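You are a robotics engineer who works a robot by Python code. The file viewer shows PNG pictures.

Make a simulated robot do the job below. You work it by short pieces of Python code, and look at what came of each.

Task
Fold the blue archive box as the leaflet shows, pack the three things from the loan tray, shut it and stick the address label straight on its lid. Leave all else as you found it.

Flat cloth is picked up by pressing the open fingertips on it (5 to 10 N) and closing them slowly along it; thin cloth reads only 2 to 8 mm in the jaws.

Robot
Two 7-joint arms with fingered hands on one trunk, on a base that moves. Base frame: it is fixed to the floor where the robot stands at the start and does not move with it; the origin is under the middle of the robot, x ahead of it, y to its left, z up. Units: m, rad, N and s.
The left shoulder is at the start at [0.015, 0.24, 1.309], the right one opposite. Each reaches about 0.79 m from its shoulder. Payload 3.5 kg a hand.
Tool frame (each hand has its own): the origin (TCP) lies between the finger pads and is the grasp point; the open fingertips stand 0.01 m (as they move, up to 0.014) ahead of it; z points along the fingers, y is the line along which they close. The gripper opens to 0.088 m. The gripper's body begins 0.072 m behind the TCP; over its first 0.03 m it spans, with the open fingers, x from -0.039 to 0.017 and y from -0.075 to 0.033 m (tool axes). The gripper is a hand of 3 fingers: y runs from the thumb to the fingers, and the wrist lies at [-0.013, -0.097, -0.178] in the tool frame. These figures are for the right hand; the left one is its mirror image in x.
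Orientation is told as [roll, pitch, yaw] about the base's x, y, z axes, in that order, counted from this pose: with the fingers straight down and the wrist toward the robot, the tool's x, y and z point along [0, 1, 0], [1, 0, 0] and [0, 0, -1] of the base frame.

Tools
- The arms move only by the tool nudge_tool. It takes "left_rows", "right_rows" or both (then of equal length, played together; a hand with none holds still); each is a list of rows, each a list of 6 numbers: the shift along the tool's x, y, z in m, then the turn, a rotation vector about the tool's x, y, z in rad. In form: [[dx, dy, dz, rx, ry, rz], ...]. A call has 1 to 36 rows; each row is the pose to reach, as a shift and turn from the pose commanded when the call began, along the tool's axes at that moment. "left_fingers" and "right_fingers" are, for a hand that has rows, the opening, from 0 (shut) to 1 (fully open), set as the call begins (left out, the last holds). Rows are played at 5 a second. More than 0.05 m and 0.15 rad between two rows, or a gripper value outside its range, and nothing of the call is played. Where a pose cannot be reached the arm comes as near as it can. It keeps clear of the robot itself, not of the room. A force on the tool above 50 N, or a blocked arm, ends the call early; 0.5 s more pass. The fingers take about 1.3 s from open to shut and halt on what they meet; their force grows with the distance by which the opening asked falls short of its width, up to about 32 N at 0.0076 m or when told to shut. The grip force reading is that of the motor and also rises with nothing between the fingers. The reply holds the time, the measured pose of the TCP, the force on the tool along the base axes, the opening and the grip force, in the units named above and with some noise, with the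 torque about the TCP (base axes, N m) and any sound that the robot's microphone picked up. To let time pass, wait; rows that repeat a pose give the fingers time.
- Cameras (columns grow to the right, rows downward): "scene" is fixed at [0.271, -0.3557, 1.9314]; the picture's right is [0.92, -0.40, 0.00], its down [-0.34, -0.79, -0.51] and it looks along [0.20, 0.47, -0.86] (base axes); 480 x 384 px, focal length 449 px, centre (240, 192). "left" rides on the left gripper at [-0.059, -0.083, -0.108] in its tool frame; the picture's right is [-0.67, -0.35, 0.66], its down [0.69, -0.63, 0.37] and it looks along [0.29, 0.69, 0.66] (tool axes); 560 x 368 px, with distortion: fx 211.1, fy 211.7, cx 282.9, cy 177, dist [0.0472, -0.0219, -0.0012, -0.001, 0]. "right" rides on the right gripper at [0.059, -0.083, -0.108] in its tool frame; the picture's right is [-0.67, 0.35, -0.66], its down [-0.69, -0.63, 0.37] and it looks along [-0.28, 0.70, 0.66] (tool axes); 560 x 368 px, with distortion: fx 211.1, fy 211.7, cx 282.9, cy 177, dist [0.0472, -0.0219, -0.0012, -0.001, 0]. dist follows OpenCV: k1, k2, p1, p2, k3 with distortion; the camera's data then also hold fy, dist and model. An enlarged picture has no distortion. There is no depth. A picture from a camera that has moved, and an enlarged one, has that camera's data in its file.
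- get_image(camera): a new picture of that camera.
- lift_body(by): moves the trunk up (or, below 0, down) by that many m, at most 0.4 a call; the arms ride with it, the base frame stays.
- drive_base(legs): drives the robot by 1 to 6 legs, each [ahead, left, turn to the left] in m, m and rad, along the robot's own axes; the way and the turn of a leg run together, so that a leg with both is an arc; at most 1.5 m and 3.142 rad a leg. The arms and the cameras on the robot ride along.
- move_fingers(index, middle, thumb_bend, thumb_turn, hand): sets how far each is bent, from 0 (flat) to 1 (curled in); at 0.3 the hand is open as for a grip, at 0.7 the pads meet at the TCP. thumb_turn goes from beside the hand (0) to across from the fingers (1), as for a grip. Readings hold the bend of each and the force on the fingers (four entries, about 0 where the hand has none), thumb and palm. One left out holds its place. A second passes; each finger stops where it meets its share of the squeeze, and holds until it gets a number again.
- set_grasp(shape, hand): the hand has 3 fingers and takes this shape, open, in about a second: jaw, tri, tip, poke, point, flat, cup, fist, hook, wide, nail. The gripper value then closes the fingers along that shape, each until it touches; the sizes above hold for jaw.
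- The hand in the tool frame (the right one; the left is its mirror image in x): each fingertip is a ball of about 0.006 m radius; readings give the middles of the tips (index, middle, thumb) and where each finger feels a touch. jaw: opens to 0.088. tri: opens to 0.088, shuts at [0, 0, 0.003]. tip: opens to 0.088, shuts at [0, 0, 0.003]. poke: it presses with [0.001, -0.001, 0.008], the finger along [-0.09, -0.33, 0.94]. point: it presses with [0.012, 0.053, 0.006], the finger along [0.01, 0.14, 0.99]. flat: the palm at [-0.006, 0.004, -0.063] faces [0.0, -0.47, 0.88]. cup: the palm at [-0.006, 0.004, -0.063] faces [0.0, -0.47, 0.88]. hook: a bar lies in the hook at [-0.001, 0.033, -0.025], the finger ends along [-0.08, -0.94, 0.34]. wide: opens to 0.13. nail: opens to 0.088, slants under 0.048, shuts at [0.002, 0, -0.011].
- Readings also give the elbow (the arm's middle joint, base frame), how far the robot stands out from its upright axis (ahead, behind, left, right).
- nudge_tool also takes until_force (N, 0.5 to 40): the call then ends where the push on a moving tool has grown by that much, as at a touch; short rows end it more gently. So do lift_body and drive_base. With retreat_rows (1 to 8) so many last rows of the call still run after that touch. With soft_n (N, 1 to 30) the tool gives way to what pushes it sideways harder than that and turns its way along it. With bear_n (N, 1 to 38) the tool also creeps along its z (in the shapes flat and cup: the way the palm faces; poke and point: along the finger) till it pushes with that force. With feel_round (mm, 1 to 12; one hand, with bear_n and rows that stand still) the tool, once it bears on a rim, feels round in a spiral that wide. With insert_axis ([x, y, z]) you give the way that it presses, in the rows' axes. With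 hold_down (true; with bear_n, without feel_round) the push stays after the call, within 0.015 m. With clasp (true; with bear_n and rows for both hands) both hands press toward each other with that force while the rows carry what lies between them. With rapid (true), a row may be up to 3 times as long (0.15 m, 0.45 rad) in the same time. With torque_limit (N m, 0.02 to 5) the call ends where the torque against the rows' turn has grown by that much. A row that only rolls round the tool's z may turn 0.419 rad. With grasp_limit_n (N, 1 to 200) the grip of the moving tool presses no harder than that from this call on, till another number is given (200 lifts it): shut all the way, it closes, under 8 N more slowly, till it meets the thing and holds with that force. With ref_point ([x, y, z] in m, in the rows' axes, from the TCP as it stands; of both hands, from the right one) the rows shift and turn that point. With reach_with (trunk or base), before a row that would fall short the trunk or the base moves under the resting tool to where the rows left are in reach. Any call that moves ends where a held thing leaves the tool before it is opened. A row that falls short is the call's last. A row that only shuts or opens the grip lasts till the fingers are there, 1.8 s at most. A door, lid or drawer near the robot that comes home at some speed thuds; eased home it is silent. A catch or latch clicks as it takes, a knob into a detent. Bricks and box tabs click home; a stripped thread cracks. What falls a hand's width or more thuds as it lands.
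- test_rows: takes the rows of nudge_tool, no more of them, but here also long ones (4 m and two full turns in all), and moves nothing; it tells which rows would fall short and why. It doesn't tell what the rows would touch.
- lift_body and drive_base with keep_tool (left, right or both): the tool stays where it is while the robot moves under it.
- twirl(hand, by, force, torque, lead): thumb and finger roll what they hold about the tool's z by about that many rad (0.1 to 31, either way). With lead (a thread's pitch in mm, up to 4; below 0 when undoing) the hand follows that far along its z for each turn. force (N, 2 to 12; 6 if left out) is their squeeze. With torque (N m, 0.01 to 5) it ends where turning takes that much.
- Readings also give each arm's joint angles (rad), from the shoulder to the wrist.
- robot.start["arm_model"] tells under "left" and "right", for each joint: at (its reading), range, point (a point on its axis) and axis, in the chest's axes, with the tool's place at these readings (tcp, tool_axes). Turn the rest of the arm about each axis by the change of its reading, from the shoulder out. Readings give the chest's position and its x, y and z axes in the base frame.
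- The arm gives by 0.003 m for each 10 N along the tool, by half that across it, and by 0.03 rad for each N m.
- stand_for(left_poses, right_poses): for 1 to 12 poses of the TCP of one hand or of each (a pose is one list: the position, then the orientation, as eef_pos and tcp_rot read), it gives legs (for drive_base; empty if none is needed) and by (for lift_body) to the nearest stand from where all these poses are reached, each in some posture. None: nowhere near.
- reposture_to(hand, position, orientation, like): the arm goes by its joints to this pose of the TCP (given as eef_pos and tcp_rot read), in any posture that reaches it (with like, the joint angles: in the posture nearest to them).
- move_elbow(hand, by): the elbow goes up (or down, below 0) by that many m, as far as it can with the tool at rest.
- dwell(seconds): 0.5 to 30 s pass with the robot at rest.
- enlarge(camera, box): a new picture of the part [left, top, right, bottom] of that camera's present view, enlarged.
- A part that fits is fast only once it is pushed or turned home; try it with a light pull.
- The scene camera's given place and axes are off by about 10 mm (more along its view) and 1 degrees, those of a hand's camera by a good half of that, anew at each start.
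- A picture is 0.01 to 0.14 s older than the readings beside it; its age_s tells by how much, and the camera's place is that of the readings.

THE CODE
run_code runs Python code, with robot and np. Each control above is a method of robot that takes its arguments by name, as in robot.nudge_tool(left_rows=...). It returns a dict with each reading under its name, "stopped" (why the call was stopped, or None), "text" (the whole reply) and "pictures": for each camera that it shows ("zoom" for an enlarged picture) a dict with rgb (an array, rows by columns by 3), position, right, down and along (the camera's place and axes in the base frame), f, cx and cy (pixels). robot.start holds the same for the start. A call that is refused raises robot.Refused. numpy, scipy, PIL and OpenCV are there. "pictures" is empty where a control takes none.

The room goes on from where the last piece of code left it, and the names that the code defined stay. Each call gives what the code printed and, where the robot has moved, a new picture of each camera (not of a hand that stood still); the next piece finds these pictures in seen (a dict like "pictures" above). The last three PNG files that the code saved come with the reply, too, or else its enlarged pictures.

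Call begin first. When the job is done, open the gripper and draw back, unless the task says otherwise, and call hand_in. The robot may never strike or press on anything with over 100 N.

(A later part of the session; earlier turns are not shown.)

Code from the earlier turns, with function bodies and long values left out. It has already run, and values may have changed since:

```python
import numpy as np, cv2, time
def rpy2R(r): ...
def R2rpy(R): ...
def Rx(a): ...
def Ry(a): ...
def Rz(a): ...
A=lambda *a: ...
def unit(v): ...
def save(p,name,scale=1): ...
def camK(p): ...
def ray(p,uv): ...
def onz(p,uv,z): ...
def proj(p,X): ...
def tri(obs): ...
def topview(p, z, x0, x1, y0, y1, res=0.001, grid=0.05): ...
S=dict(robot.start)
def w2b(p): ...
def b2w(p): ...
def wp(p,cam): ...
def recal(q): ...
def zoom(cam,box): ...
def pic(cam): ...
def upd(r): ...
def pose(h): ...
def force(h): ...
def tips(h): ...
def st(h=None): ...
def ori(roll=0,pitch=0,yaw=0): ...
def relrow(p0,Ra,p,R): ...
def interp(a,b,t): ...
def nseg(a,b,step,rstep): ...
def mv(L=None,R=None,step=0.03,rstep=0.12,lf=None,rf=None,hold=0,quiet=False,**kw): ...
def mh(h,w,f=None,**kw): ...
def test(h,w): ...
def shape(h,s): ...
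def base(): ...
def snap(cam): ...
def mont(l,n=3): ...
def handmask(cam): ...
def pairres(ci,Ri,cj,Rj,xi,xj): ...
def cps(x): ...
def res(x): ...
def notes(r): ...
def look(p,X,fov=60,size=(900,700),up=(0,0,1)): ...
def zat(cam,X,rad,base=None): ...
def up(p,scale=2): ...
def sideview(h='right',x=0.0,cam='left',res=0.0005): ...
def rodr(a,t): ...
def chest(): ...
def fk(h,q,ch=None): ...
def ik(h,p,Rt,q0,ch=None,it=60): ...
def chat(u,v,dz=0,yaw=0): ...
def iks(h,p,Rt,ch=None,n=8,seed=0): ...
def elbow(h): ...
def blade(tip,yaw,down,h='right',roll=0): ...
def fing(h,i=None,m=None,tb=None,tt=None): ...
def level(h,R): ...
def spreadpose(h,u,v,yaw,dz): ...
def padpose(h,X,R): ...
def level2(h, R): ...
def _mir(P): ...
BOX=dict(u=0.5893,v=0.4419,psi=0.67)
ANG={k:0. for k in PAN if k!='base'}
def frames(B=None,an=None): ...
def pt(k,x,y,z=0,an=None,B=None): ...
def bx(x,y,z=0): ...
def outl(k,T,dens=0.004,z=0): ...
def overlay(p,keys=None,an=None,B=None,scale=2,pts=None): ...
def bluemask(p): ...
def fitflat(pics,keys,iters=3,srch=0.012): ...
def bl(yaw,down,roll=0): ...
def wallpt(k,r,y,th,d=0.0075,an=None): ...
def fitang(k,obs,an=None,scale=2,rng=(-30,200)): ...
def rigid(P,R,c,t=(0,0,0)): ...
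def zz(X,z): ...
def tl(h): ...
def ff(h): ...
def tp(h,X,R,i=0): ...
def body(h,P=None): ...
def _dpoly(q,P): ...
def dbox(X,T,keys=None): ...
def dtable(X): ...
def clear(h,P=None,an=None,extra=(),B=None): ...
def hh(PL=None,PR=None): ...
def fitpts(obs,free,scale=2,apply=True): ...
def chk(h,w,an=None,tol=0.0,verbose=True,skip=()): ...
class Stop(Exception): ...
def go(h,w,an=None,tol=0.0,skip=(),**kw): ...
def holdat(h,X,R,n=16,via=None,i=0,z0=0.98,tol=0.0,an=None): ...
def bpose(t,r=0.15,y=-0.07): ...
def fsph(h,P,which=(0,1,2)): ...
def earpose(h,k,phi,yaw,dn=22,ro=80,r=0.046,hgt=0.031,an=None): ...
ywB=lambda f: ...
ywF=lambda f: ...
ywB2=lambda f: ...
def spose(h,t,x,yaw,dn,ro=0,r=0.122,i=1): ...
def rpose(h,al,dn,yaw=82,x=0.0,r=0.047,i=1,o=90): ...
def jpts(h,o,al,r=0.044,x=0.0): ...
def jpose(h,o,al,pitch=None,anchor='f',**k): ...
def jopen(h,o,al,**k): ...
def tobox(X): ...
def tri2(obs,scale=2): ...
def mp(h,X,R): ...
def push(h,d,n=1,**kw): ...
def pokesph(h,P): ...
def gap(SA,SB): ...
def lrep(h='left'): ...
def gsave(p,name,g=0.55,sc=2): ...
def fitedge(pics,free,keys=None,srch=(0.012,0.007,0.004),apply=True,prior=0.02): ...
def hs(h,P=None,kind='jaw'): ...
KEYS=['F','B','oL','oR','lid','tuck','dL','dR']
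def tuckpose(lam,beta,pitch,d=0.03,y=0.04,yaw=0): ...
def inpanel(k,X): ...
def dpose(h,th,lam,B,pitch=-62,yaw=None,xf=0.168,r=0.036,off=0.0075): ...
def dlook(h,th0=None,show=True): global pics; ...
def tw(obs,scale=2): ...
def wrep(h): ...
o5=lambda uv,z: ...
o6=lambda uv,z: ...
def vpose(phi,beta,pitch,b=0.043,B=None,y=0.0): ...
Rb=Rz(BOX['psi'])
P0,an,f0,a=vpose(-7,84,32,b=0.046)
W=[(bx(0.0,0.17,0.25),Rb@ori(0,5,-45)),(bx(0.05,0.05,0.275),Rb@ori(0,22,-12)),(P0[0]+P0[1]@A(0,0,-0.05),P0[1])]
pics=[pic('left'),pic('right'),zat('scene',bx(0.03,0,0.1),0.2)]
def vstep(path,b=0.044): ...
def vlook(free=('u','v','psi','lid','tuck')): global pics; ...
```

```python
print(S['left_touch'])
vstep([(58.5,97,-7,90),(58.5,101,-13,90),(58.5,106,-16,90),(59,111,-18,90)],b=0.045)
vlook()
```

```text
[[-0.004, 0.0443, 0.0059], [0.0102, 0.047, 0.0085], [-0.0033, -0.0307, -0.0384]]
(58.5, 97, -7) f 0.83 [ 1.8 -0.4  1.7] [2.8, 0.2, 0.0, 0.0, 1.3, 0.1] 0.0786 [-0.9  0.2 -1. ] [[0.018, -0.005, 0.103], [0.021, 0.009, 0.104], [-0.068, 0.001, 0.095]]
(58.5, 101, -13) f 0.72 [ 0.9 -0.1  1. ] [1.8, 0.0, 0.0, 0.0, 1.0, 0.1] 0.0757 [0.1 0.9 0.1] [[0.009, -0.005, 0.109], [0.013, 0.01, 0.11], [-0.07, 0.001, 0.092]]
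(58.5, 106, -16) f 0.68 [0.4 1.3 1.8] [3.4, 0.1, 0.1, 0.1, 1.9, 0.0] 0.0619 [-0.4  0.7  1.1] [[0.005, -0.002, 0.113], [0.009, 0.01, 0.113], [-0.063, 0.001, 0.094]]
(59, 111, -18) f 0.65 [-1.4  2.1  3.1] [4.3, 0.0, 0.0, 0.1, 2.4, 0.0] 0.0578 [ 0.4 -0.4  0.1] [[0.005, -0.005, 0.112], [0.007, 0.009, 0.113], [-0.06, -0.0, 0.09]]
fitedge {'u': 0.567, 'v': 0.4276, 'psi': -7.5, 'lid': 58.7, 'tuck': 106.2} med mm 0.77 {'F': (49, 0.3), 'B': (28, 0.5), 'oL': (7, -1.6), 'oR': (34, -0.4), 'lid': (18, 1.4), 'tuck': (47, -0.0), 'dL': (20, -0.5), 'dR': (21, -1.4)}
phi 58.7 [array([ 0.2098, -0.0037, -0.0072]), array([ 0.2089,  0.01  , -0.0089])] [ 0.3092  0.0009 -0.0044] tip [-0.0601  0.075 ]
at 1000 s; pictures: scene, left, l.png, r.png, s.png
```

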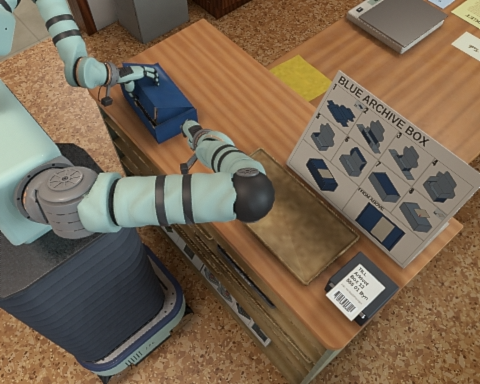

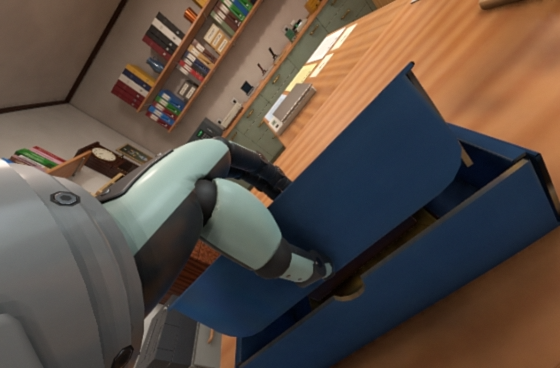

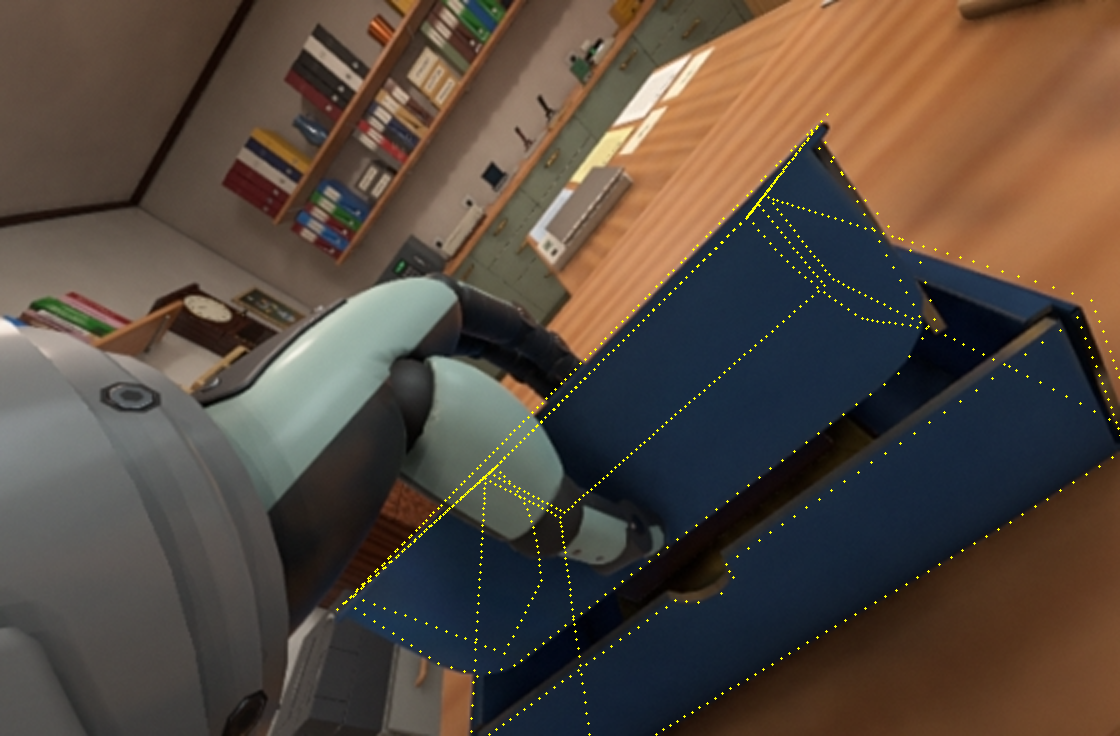

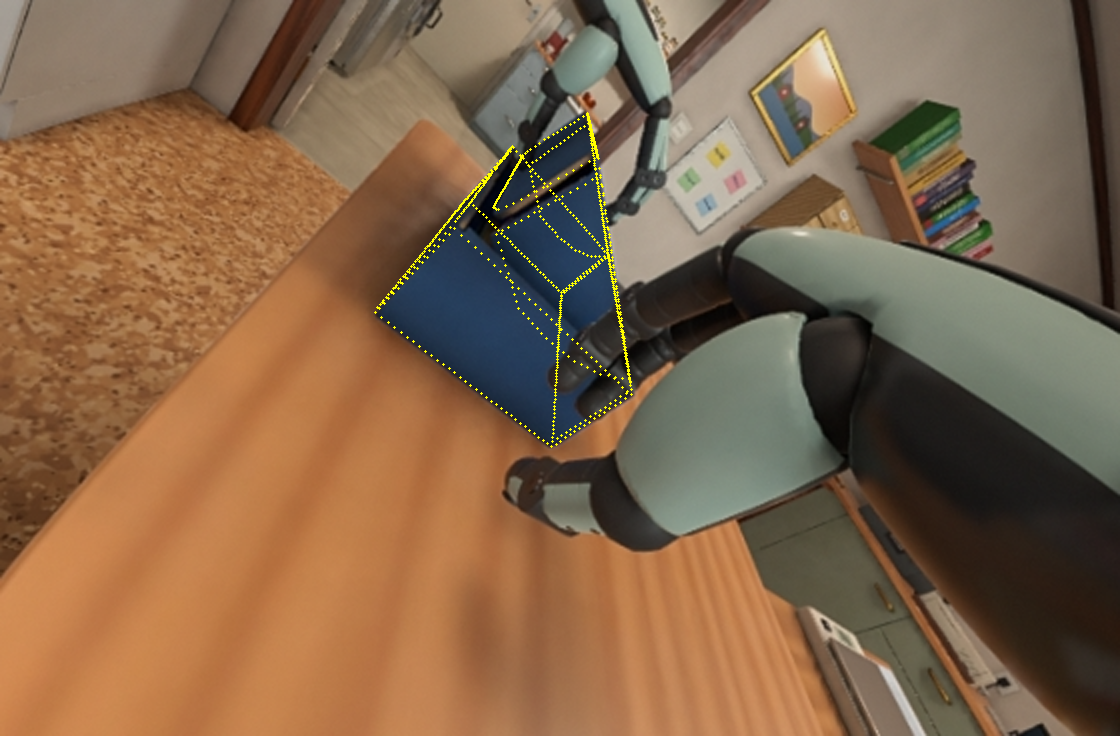

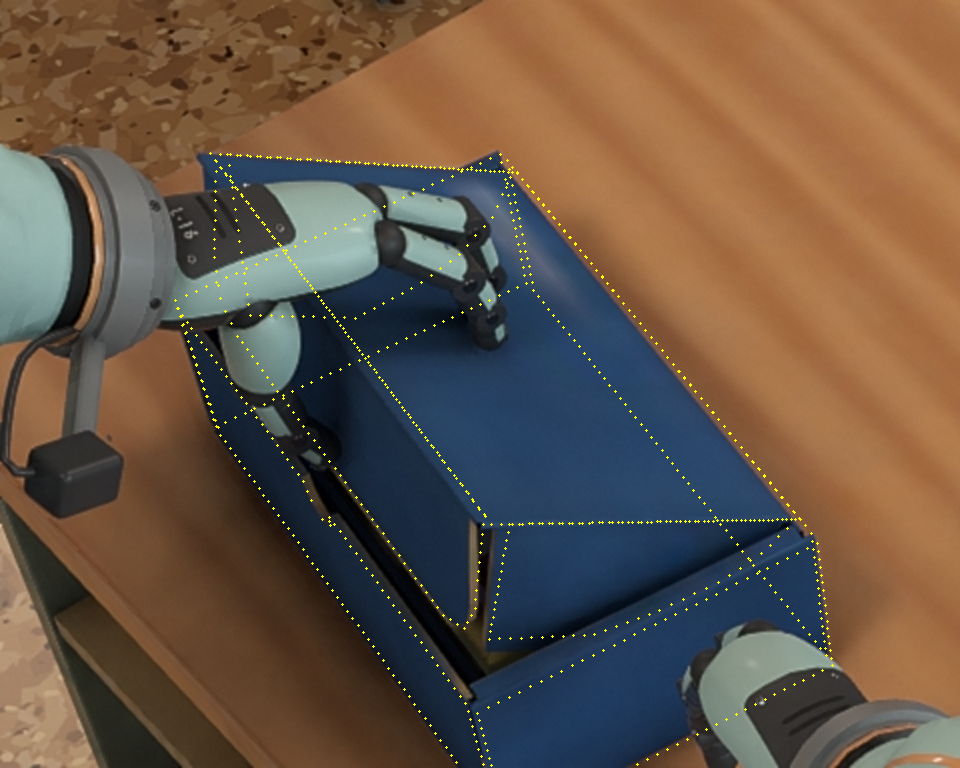

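```python
vstep([(62,112,-20,90),(65,112,-22,90),(67.5,111,-23,90)],b=0.044)
vlook()
```

```text
(62, 112, -20) f 0.65 [-0.9  2.6  3.1] [3.4, 0.0, 0.0, 0.0, 1.7, 0.0] 0.0575 [-1.1  0.2  0.2] [[0.008, -0.005, 0.107], [0.01, 0.008, 0.108], [-0.059, -0.001, 0.084]]
(65, 112, -22) f 0.66 [-0.1  0.6  1.9] [3.5, 0.8, 0.0, 0.1, 2.3, 0.1] 0.0564 [-0.   0.6  0. ] [[0.002, -0.005, 0.102], [0.003, 0.01, 0.102], [-0.063, 0.0, 0.076]]
(67.5, 111, -23) f 0.68 [-1.6 -0.2  2.2] [0.9, 0.1, 0.0, 0.0, 1.4, 0.0] 0.0579 [ 0.8 -0.1 -0.3] [[0.004, -0.004, 0.099], [0.007, 0.01, 0.1], [-0.063, 0.001, 0.071]]
fitedge {'u': 0.5665, 'v': 0.4264, 'psi': -7.7, 'lid': 67.0, 'tuck': 103.3} med mm 0.83 {'F': (23, 0.5), 'B': (52, -0.8), 'oL': (4, -2.4), 'oR': (33, 0.0), 'lid': (34, 1.9), 'tuck': (20, -1.3), 'dL': (19, 0.2), 'dR': (17, 0.0)}
phi 67.0 [array([ 0.2046, -0.0027, -0.0057]), array([ 0.203 ,  0.0116, -0.0076])] [ 0.3101  0.0017 -0.0038] tip [-0.063  0.057]
at 1003 s; pictures: scene, left, l.png, r.png, s.png
```

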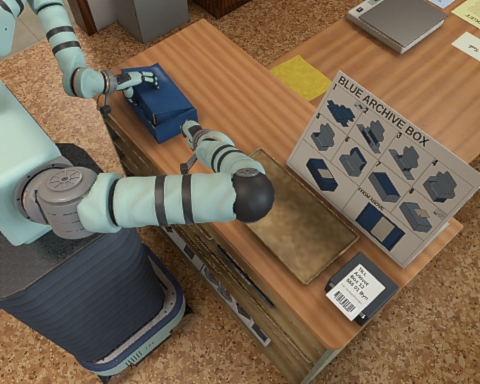

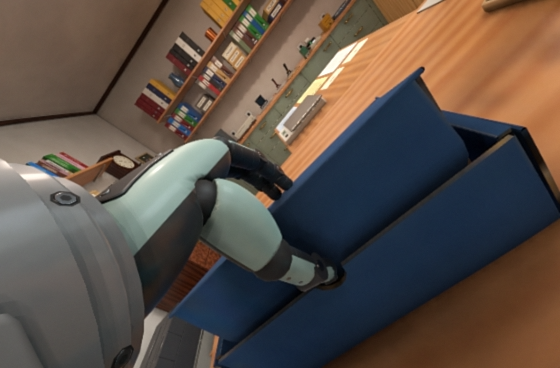

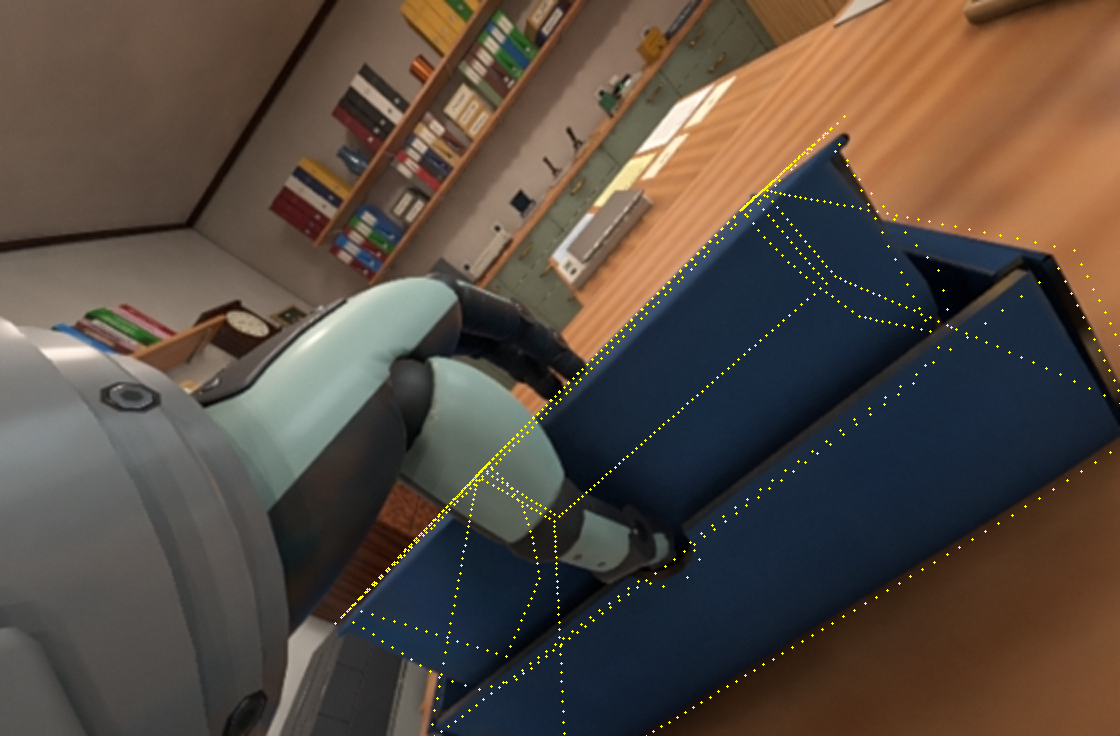

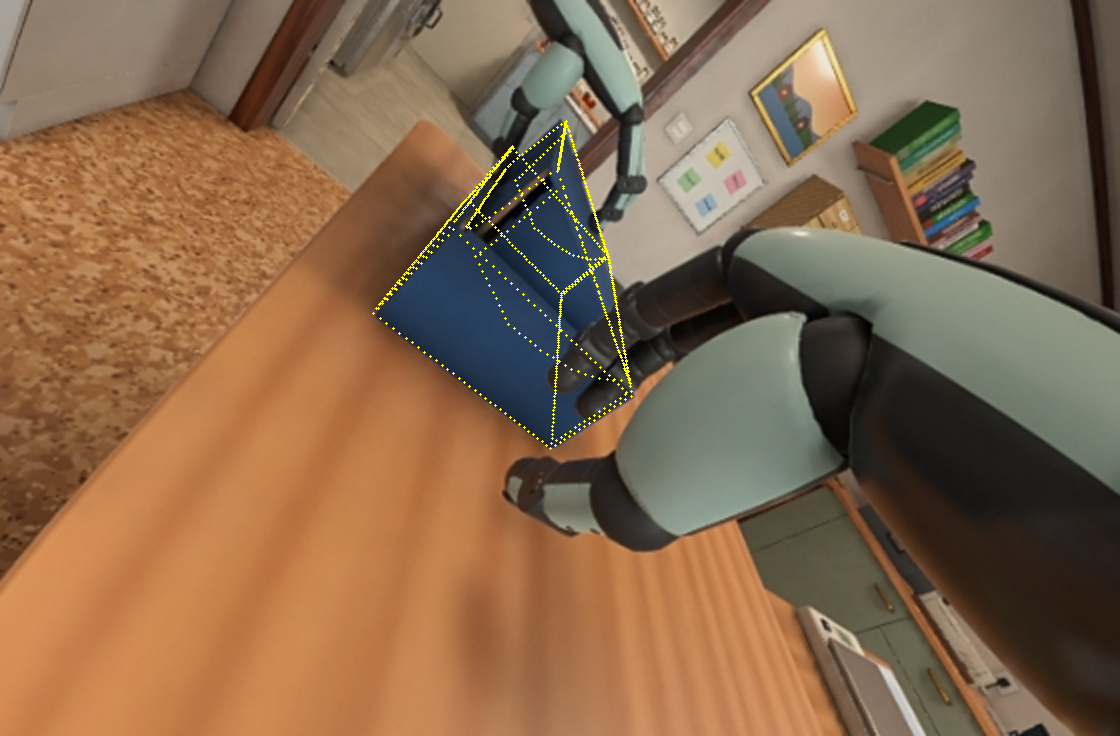

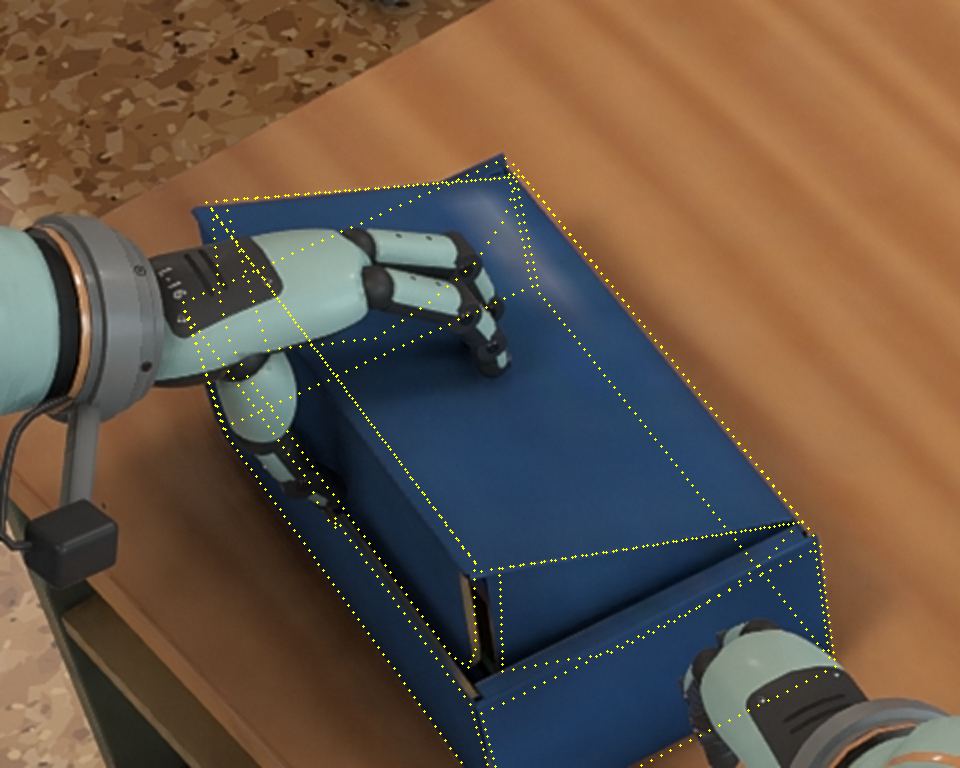

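```python
print(S['left_bend'])
r=upd(robot.move_fingers(thumb_bend=0.27,hand='left')); lrep(); print(S['left_bend'])
Rv=Rz(BOX['psi'])@ori(0,-20,0)
def lidpush(ph,a,R=Rv,y=0.0):
    an={'B':90,'lid':ph}; X=pt('lid',0.263-a,y,-0.0072,an); t=tl('left'); f=(t[0]+t[1])/2
    return (X-R@f,R),an
for ph,a in ((70,0.052),(74,0.047),(78,0.045),(82,0.045),(85,0.045),(88,0.045),(90,0.045)):
    P,an=lidpush(ph,a); r=mv(L=P,step=0.003,hold=1); print(ph,end=' '); lrep(); ANG.update(an)
    if force('left')[2]>10: break
ANG['tuck']=90
vlook(('u','v','psi','lid'))
```

```text
[0.45, 0.43, 0.43, 0.99]
[ 1.3 -0.3  0.8] [0.6, 0.2, 0.1, 0.0, 0.3, 0.1] 0.0642 [-0.1  0.  -0.5] [[0.006, -0.004, 0.099], [0.007, 0.011, 0.1], [-0.067, 0.004, 0.068]]
[0.44, 0.43, 0.35, 1.0]
  > stopped in row 2 (left hand): the held thing left the tool; the commanded pose is now the measured one
   left off target by 0.0103 m 3.0 deg
70 [-0.2  0.2  1.3] [0.9, 0.2, 0.0, 0.1, 0.1, 0.0] 0.0743 [-0.5 -0.8  0. ] [[0.006, -0.004, 0.099], [0.007, 0.011, 0.1], [-0.077, 0.006, 0.067]]
74 [1.3 0.4 2.1] [1.1, 1.2, 0.0, 0.1, 0.1, 0.0] 0.0767 [ 0.9 -0.6 -0.4] [[-0.008, -0.007, 0.094], [-0.007, 0.006, 0.095], [-0.096, 0.002, 0.067]]
78 [ 1.1 -0.7  2.9] [1.0, 1.4, 0.0, 0.0, 0.0, 0.0] 0.0764 [0.4 0.2 0.3] [[-0.015, -0.007, 0.093], [-0.013, 0.006, 0.093], [-0.1, 0.003, 0.067]]
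82 [ 0.9 -1.1  2.8] [0.6, 2.7, 0.0, 0.0, 0.1, 0.0] 0.0757 [-0.5 -0.6 -0.4] [[-0.016, -0.007, 0.086], [-0.015, 0.006, 0.086], [-0.102, 0.002, 0.06]]
85 [-0.4 -0.6  3.9] [0.6, 2.8, 0.0, 0.0, 0.0, 0.0] 0.0754 [-0.9  0.5  0.5] [[-0.017, -0.007, 0.081], [-0.016, 0.007, 0.082], [-0.102, 0.003, 0.054]]
88 [-0.5 -0.3  3.8] [0.4, 3.3, 0.0, 0.1, 0.0, 0.0] 0.0748 [-0.2  0.7  0.9] [[-0.017, -0.007, 0.076], [-0.016, 0.006, 0.077], [-0.102, 0.002, 0.05]]
90 [-0.4 -0.8  2.7] [0.0, 2.7, 0.0, 0.0, 0.0, 0.0] 0.0742 [-0.4 -1.1 -0.1] [[-0.016, -0.007, 0.073], [-0.014, 0.007, 0.073], [-0.101, 0.004, 0.046]]
fitedge {'u': 0.5615, 'v': 0.4273, 'psi': -7.4, 'lid': 81.1} med mm 0.77 {'F': (50, 0.5), 'B': (52, -0.2), 'oL': (31, -1.9), 'oR': (42, -0.5), 'lid': (48, 1.1), 'tuck': (5, -3.1), 'dL': (7, -0.9), 'dR': (2, -1.0)}
phi 81.1 [array([ 0.2127, -0.0067,  0.0061]), array([0.2106, 0.0071, 0.0056])] [ 0.3086  0.004  -0.0291] tip [-0.0708  0.0263]
at 1010 s; pictures: scene, left, l.png, r.png, s.png
```

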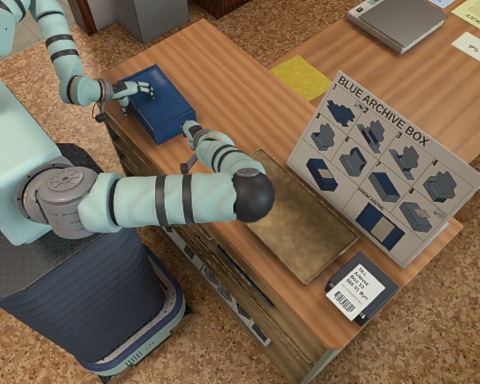

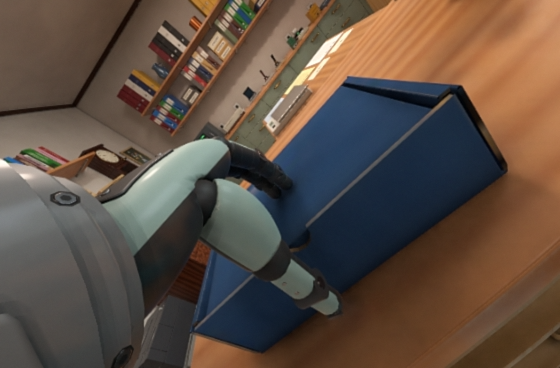

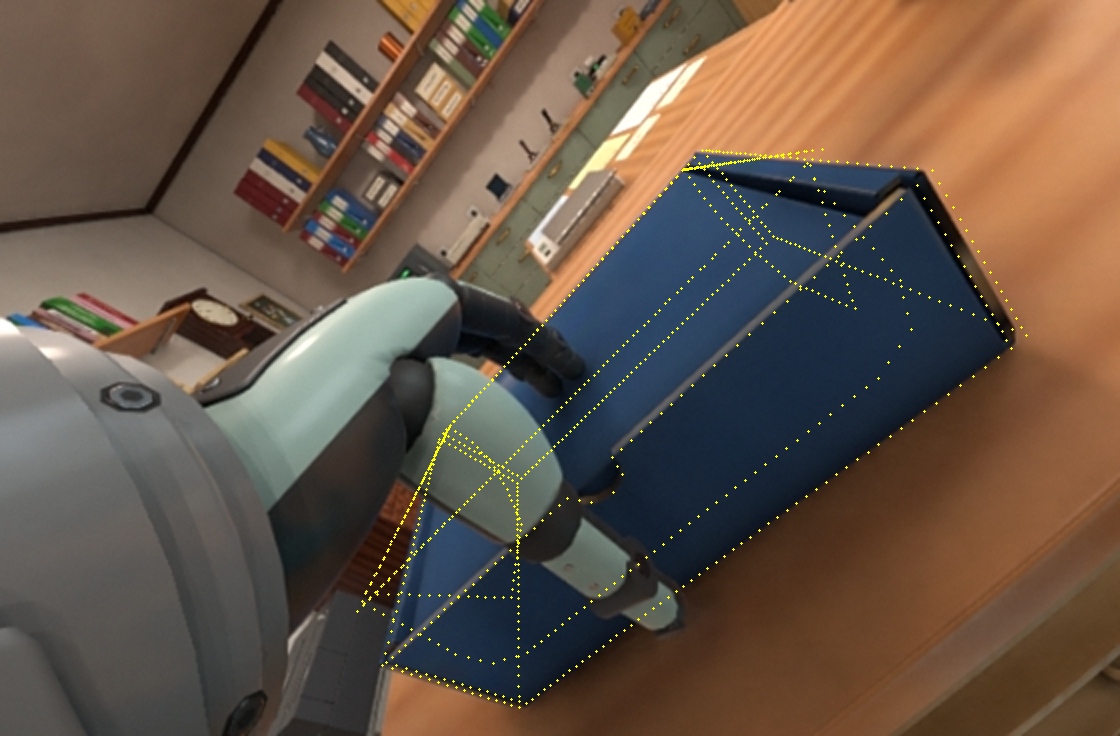

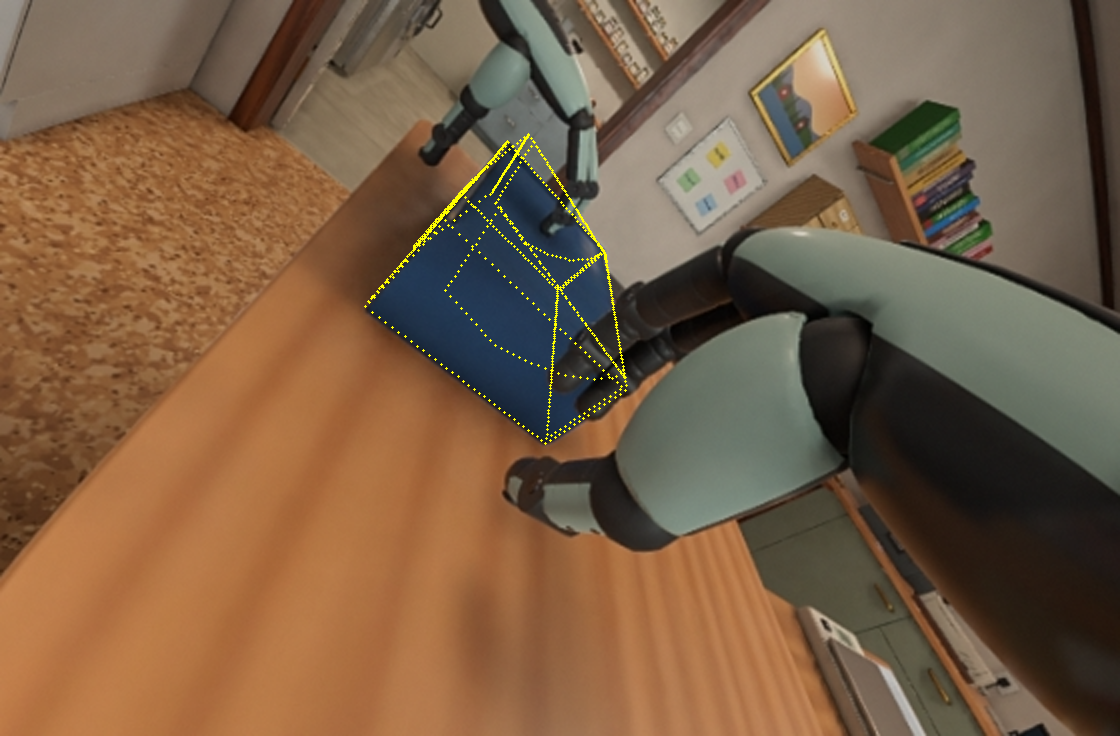

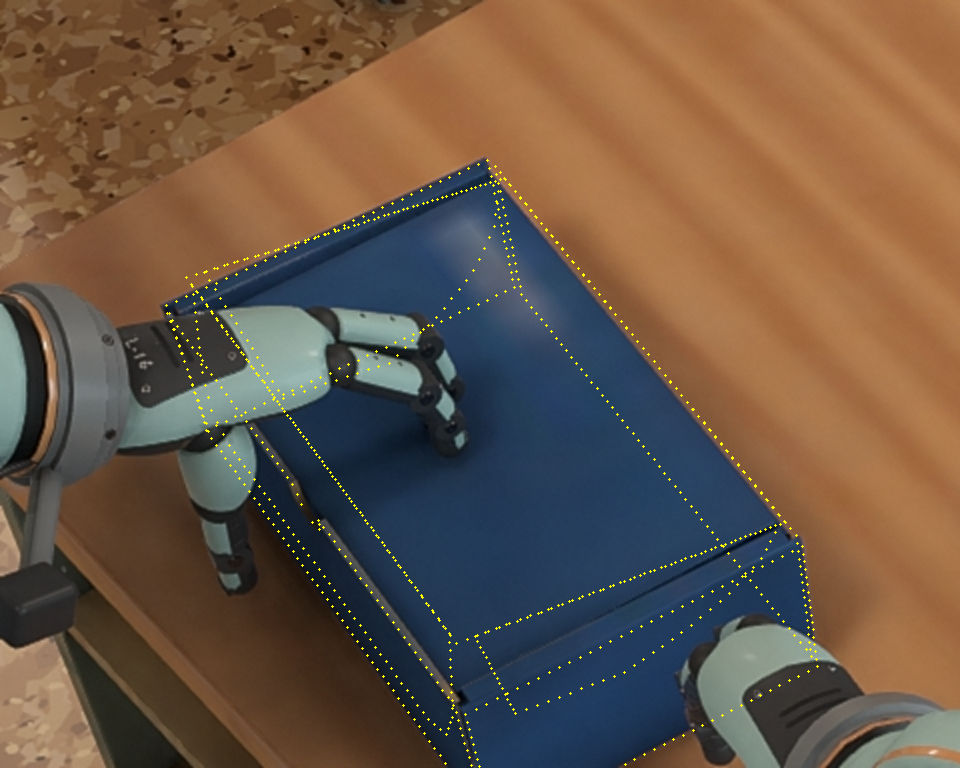

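```python
BOX.update(u=0.562,v=0.4285,psi=-7.5); ANG.update(lid=91,tuck=90,B=90)
for i in range(6):
    r=push('left',(0,0,-0.0012),1,hold=2); lrep()
    if force('left')[2]>8 or 'heard' in r['text']: break
gsave(zoom('left',[330,60,530,190]),'l0.png',0.6)
for i in range(5):
    r=push('left',(0,0,0.003),1,hold=1); lrep()
    if max(ff('left'))<0.3: break
pc,Rc_=pose('left'); mv(L=(pc+A(-0.005,0,0.04),Rc_),step=0.01); lrep()
r=upd(robot.dwell(seconds=3)); print(notes(r))
gsave(pic('left'),'l.png',0.7); gsave(zoom('right',[170,55,330,230]),'r.png',0.6)
```

```text
[-1.2  0.1  4.2] [0.1, 3.6, 0.0, 0.1, 0.0, 0.0] 0.0742 [-0.1 -0.4  0.7] [[-0.011, -0.008, 0.072], [-0.009, 0.006, 0.073], [-0.096, 0.002, 0.046]]
[-1.3  1.2  5.1] [0.1, 5.9, 0.0, 0.1, 0.1, 0.1] 0.0742 [ 0.7  0.3 -0.3] [[-0.011, -0.009, 0.073], [-0.009, 0.005, 0.073], [-0.096, 0.002, 0.045]]
[-1.6  1.1  9.4] [0.5, 8.6, 0.0, 0.0, 0.1, 0.1] 0.0743 [ 0.1 -1.1  1. ] [[-0.013, -0.009, 0.072], [-0.012, 0.005, 0.073], [-0.097, 0.001, 0.044]]
[-0.4  0.3  4.1] [0.1, 3.8, 0.0, 0.0, 0.0, 0.0] 0.0742 [-0.3 -0.4 -0.5] [[-0.013, -0.009, 0.073], [-0.01, 0.005, 0.073], [-0.097, 0.002, 0.046]]
[ 0.5 -0.4  0.4] [0.0, 0.0, 0.1, 0.0, 0.1, 0.0] 0.0736 [0.3 0.5 0.1] [[-0.012, -0.009, 0.074], [-0.01, 0.005, 0.074], [-0.098, 0.002, 0.046]]
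[ 0.1 -0.3 -0.6] [0.0, 0.1, 0.1, 0.0, 0.0, 0.0] 0.0717 [-0.7 -0.7 -0.1] [[-0.015, -0.009, 0.113], [-0.013, 0.005, 0.113], [-0.098, 0.002, 0.085]]
at 1018 s; pictures: scene, left, l0.png, l.png, r.png
```

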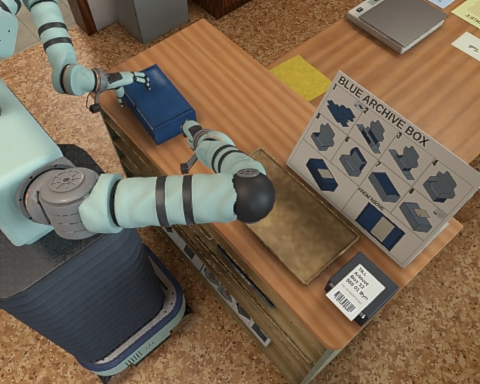

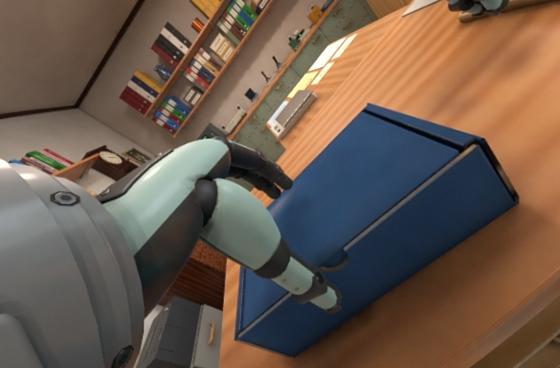

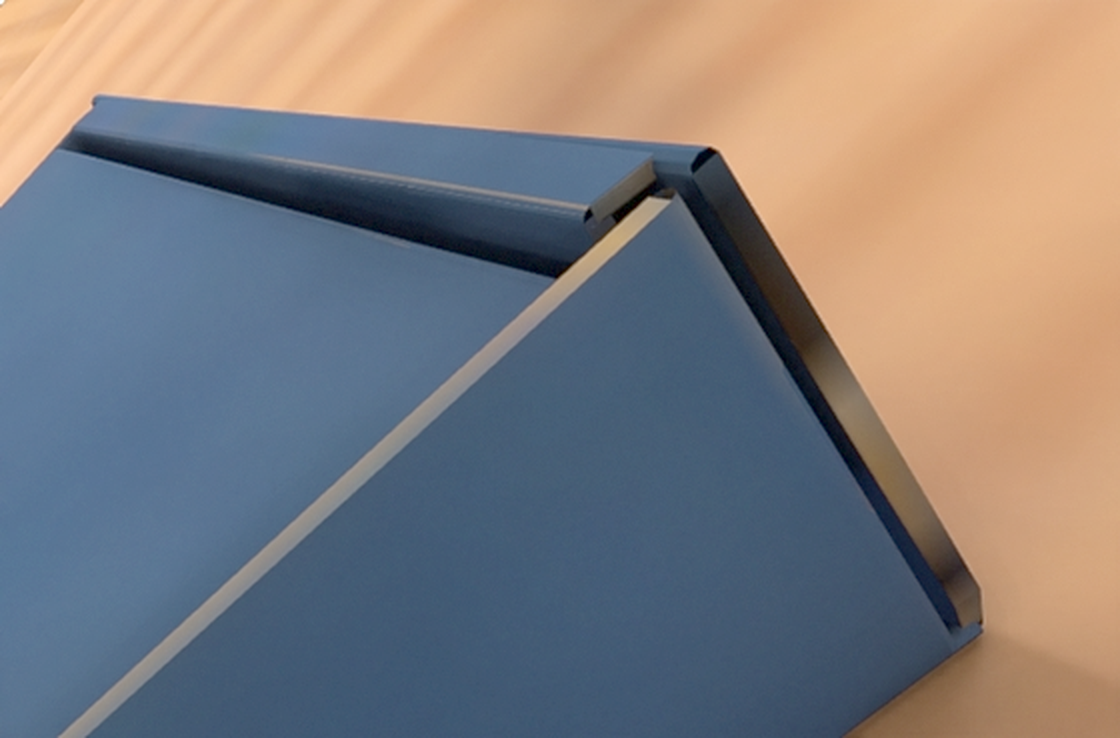

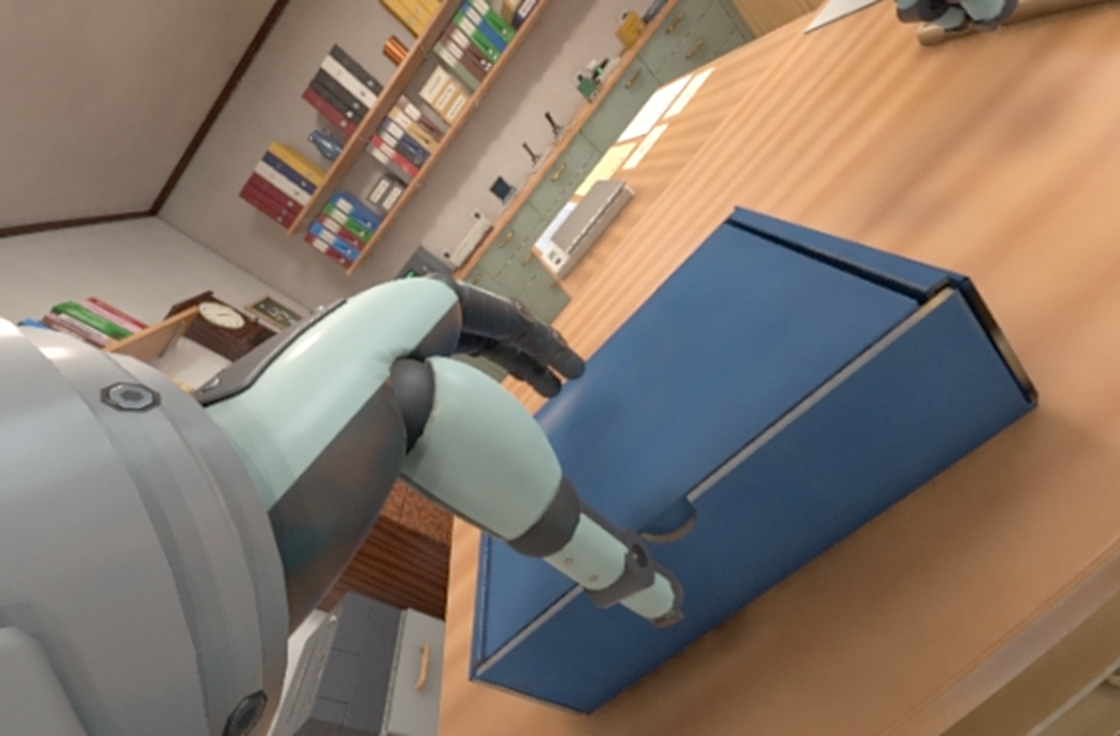

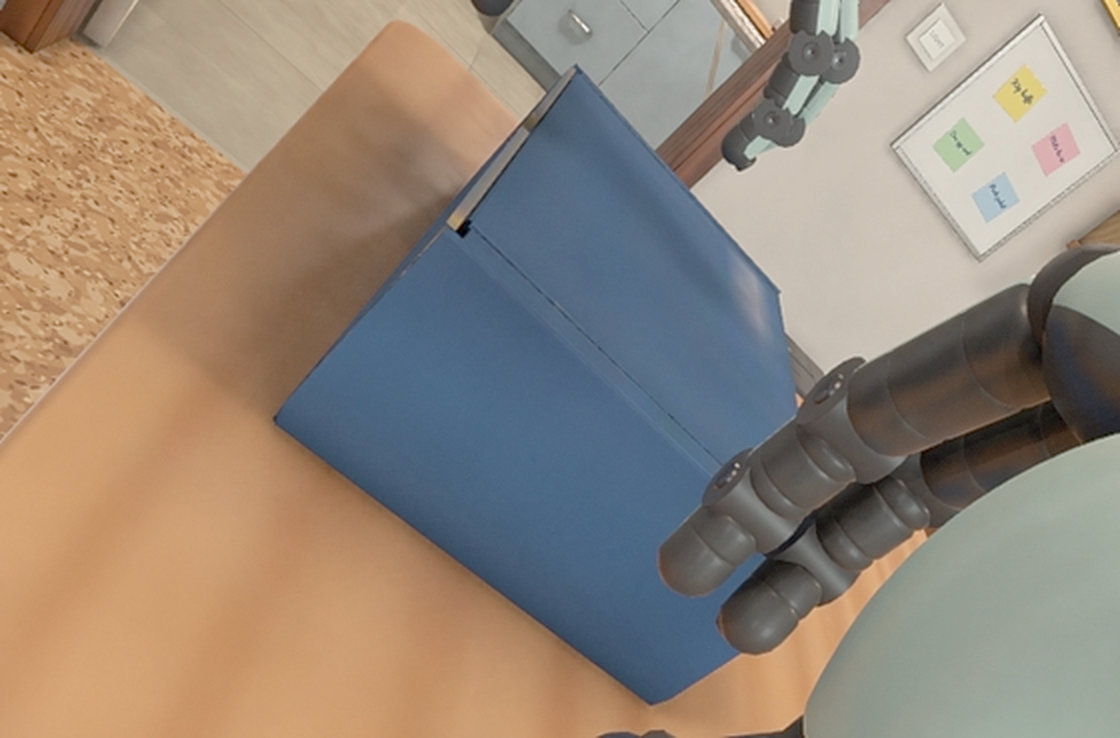

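```python
Rb=Rz(BOX['psi'])
go('left',[(bx(-0.02,0.10,0.15),Rb@ori(0,-10,-35)),(bx(0.0,0.20,0.15),Rb@ori(0,-5,-65))],f=0.3,step=0.03)
zd=zoom('scene',[310,240,410,340]); gsave(zd,'d.png',0.8)
zl=zoom('scene',[340,195,425,265]); save(zl,'leaf.png',2)
```

```text
at 1022 s; pictures: scene, left, d.png, leaf.png
```

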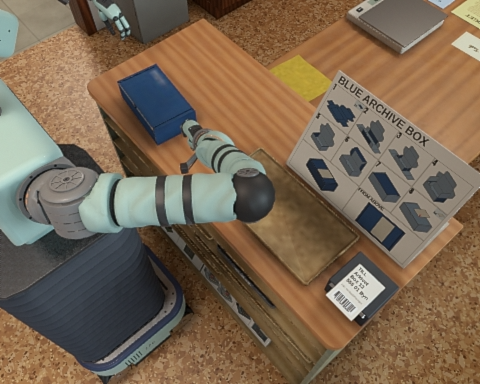

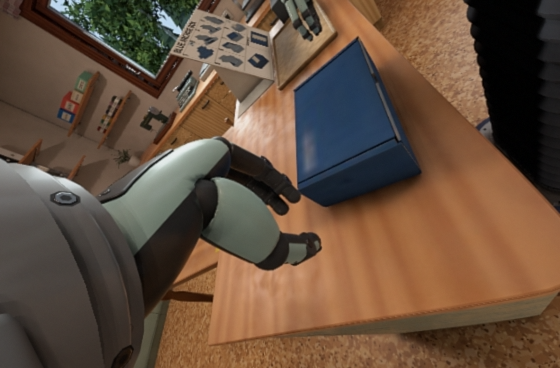

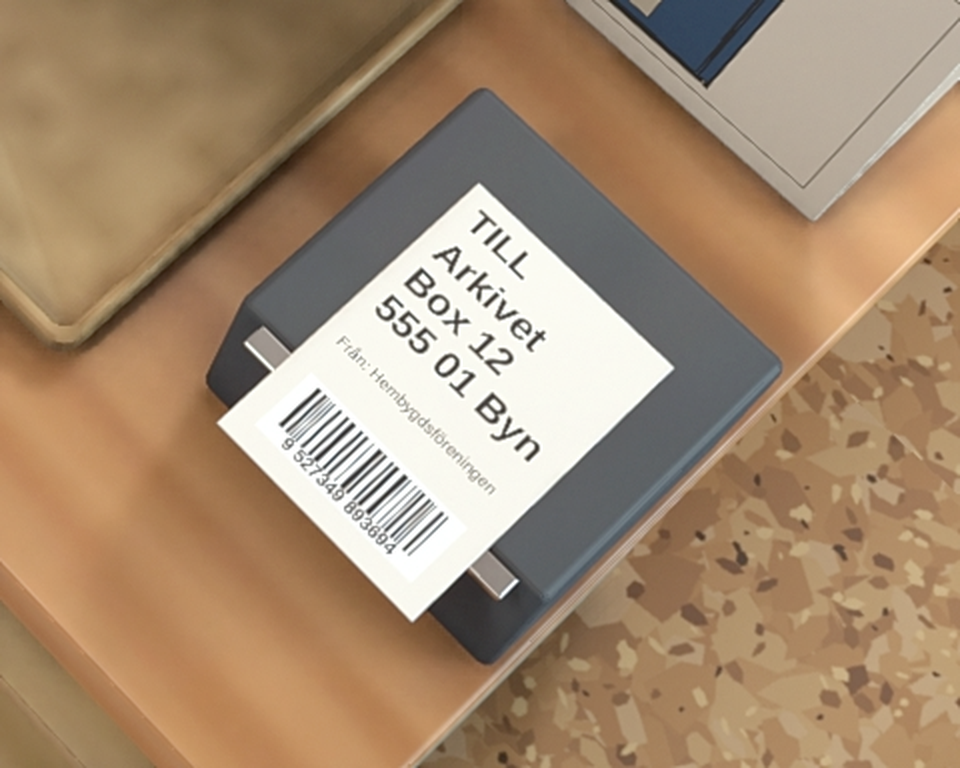

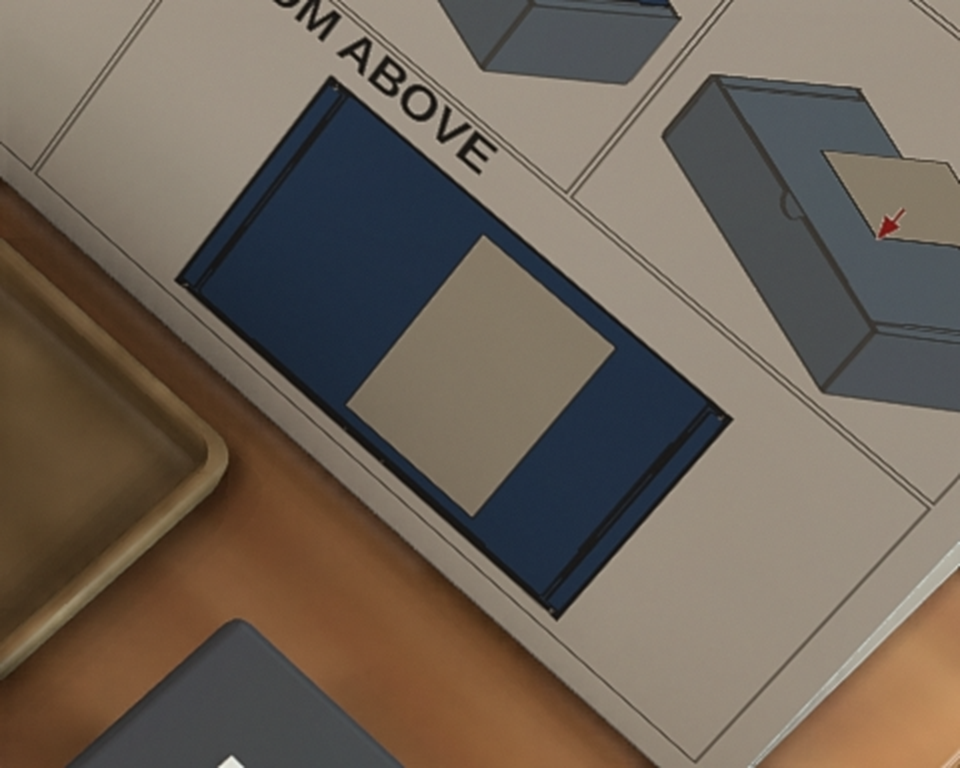

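```python
srcp=np.float32([(331,76),(733,419),(557,619),(176,280)]); dstp=np.float32([(0.069,0.1165),(0.069,-0.1165),(-0.069,-0.1165),(-0.069,0.1165)])
H=cv2.getPerspectiveTransform(srcp,dstp)
print(cv2.perspectiveTransform(np.float32([[(483,235),(616,347),(474,517),(346,403)]]),H))
for z in (0.93,0.95):
    print(z,[np.round(onz(zd,(np.array(uv)+.5)/2-.5,z),4) for uv in ((479,183),(674,368),(414,621),(217,422))])
W=[(bx(-0.02,-0.25,0.14),Rb@ori(0,-15,70)),(A(0.54,0.0,1.03),ori(0,-15,40)),(A(0.53,-0.22,1.02),ori(0,-20,10)),(A(0.52,-0.36,1.0),ori(0,-25,0))]
print(chk('right',W))
```

```text
[[[ 0.0576  0.0179]
  [ 0.0583 -0.0585]
  [-0.0576 -0.0592]
  [-0.0574  0.0184]]]
0.93 [array([ 0.6182, -0.3143,  0.93  ]), array([ 0.6169, -0.3922,  0.93  ]), array([ 0.5009, -0.3908,  0.93  ]), array([ 0.5015, -0.3125,  0.93  ])]
0.95 [array([ 0.6087, -0.3165,  0.95  ]), array([ 0.6074, -0.3929,  0.95  ]), array([ 0.4936, -0.3915,  0.95  ]), array([ 0.4943, -0.3148,  0.95  ])]
right REACH: right hand would fall short: row 3, 4 (row 3: joint 3, 5 at its end (1 is at the shoulder); short by 0.023 m and 0.052 rad; another posture of the arm reaches the last pose; with reach_with the robot looks for a place from which the rows are in reach)
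right fingertips at the last pose, as now bent (base frame): [[0.623, -0.165, 1.003], [0.628, -0.18, 1.003], [0.591, -0.181, 0.987]]
right clearance (0.117, 'flange', 'tray', 0) NOT OK
False
at 1022 s; pictures: scene
```

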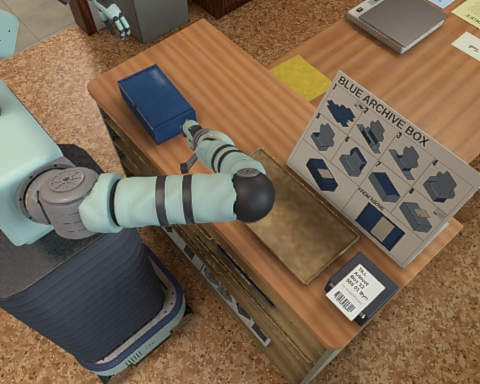

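```python
print(chest()[0],base()); dz=chest()[0][2]-1.309
def mg(h,P,ch):
    s=iks(h,*P,ch=ch,n=5); return (round(float(s[0][0]),2),np.round(s[0][2],2).tolist()) if s else None
Pk=(A(0.508,-0.352,0.935),ori(0,-75,0)); Pk0=(A(0.46,-0.352,0.945),ori(0,-75,0))
for u in (0.10,0.04,-0.02):
  for v in (0.0,-0.1):
    for dz_ in (-0.08,-0.16):
        print('pick',u,v,dz_,mg('right',Pk,chat(u,v,dz_)),mg('right',Pk0,chat(u,v,dz_)))
Pp=(bx(-0.046,-0.02,0.095),Rb@ori(0,-75,0)); Pl=(bx(0.05,-0.02,0.078),Rb@ori(0,-15,-70))
for u in (0.10,0.04):
  for v in (0.42,0.5,0.58):
    for dz_ in (-0.08,-0.16):
        print('place',u,v,dz_,mg('right',Pp,chat(u,v,dz_)),mg('left',Pl,chat(u,v,dz_)))
```

```text
[0.1215 0.2882 1.2372] (array([0.1294, 0.2893]), np.float64(0.22112834175175777))
pick 0.1 0.0 -0.08 (0.75, [0.04, -0.39, 0.98]) (0.62, [-0.01, -0.38, 0.99])
pick 0.1 0.0 -0.16 (0.47, [0.02, -0.38, 0.89]) (0.35, [-0.02, -0.37, 0.91])
pick 0.1 -0.1 -0.08 (0.52, [0.03, -0.37, 0.94]) (0.53, [-0.02, -0.37, 0.96])
pick 0.1 -0.1 -0.16 (0.38, [0.03, -0.36, 0.86]) (0.25, [-0.02, -0.36, 0.88])
pick 0.04 0.0 -0.08 (0.9, [0.04, -0.39, 0.97]) (0.74, [-0.01, -0.39, 0.97])
pick 0.04 0.0 -0.16 (0.62, [0.02, -0.38, 0.88]) (0.47, [-0.02, -0.37, 0.89])
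pick 0.04 -0.1 -0.08 (0.51, [0.03, -0.37, 0.93]) (0.51, [-0.02, -0.37, 0.94])
pick 0.04 -0.1 -0.16 (0.53, [0.04, -0.44, 0.87]) (0.38, [-0.02, -0.36, 0.86])
pick -0.02 0.0 -0.08 (0.9, [0.03, -0.38, 0.96]) (0.9, [-0.02, -0.39, 0.97])
pick -0.02 0.0 -0.16 (0.81, [0.02, -0.37, 0.88]) (0.63, [-0.02, -0.37, 0.88])
pick -0.02 -0.1 -0.08 (0.5, [0.03, -0.37, 0.93]) (0.5, [-0.02, -0.37, 0.93])
pick -0.02 -0.1 -0.16 (0.72, [0.03, -0.43, 0.86]) (0.54, [-0.01, -0.43, 0.86])
place 0.1 0.42 -0.08 (0.63, [0.26, 0.15, 0.96]) (0.82, [0.37, 0.73, 1.07])
place 0.1 0.42 -0.16 (0.6, [0.25, 0.15, 0.88]) (0.89, [0.39, 0.74, 1.03])
place 0.1 0.5 -0.08 (0.66, [0.17, 0.18, 0.94]) (0.71, [0.43, 0.76, 1.18])
place 0.1 0.5 -0.16 (0.43, [0.09, 0.27, 0.85]) (0.79, [0.43, 0.78, 1.14])
place 0.1 0.58 -0.08 (0.56, [0.06, 0.3, 0.93]) (0.56, [0.42, 0.76, 1.17])
place 0.1 0.58 -0.16 (0.3, [0.09, 0.27, 0.86]) (0.65, [0.43, 0.78, 1.14])
place 0.04 0.42 -0.08 (0.63, [0.25, 0.16, 1.0]) (0.69, [0.34, 0.68, 1.1])
place 0.04 0.42 -0.16 (0.73, [0.29, 0.14, 0.96]) (0.76, [0.35, 0.69, 1.05])
place 0.04 0.5 -0.08 (0.75, [0.2, 0.17, 0.98]) (0.56, [0.36, 0.7, 1.16])
place 0.04 0.5 -0.16 (0.57, [0.16, 0.2, 0.87]) (0.59, [0.36, 0.71, 1.07])
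place 0.04 0.58 -0.08 (0.71, [0.1, 0.24, 0.95]) None
place 0.04 0.58 -0.16 (0.46, [0.11, 0.24, 0.87]) (0.27, [0.35, 0.69, 1.13])
at 1022 s; pictures: none, as the robot has not moved
```

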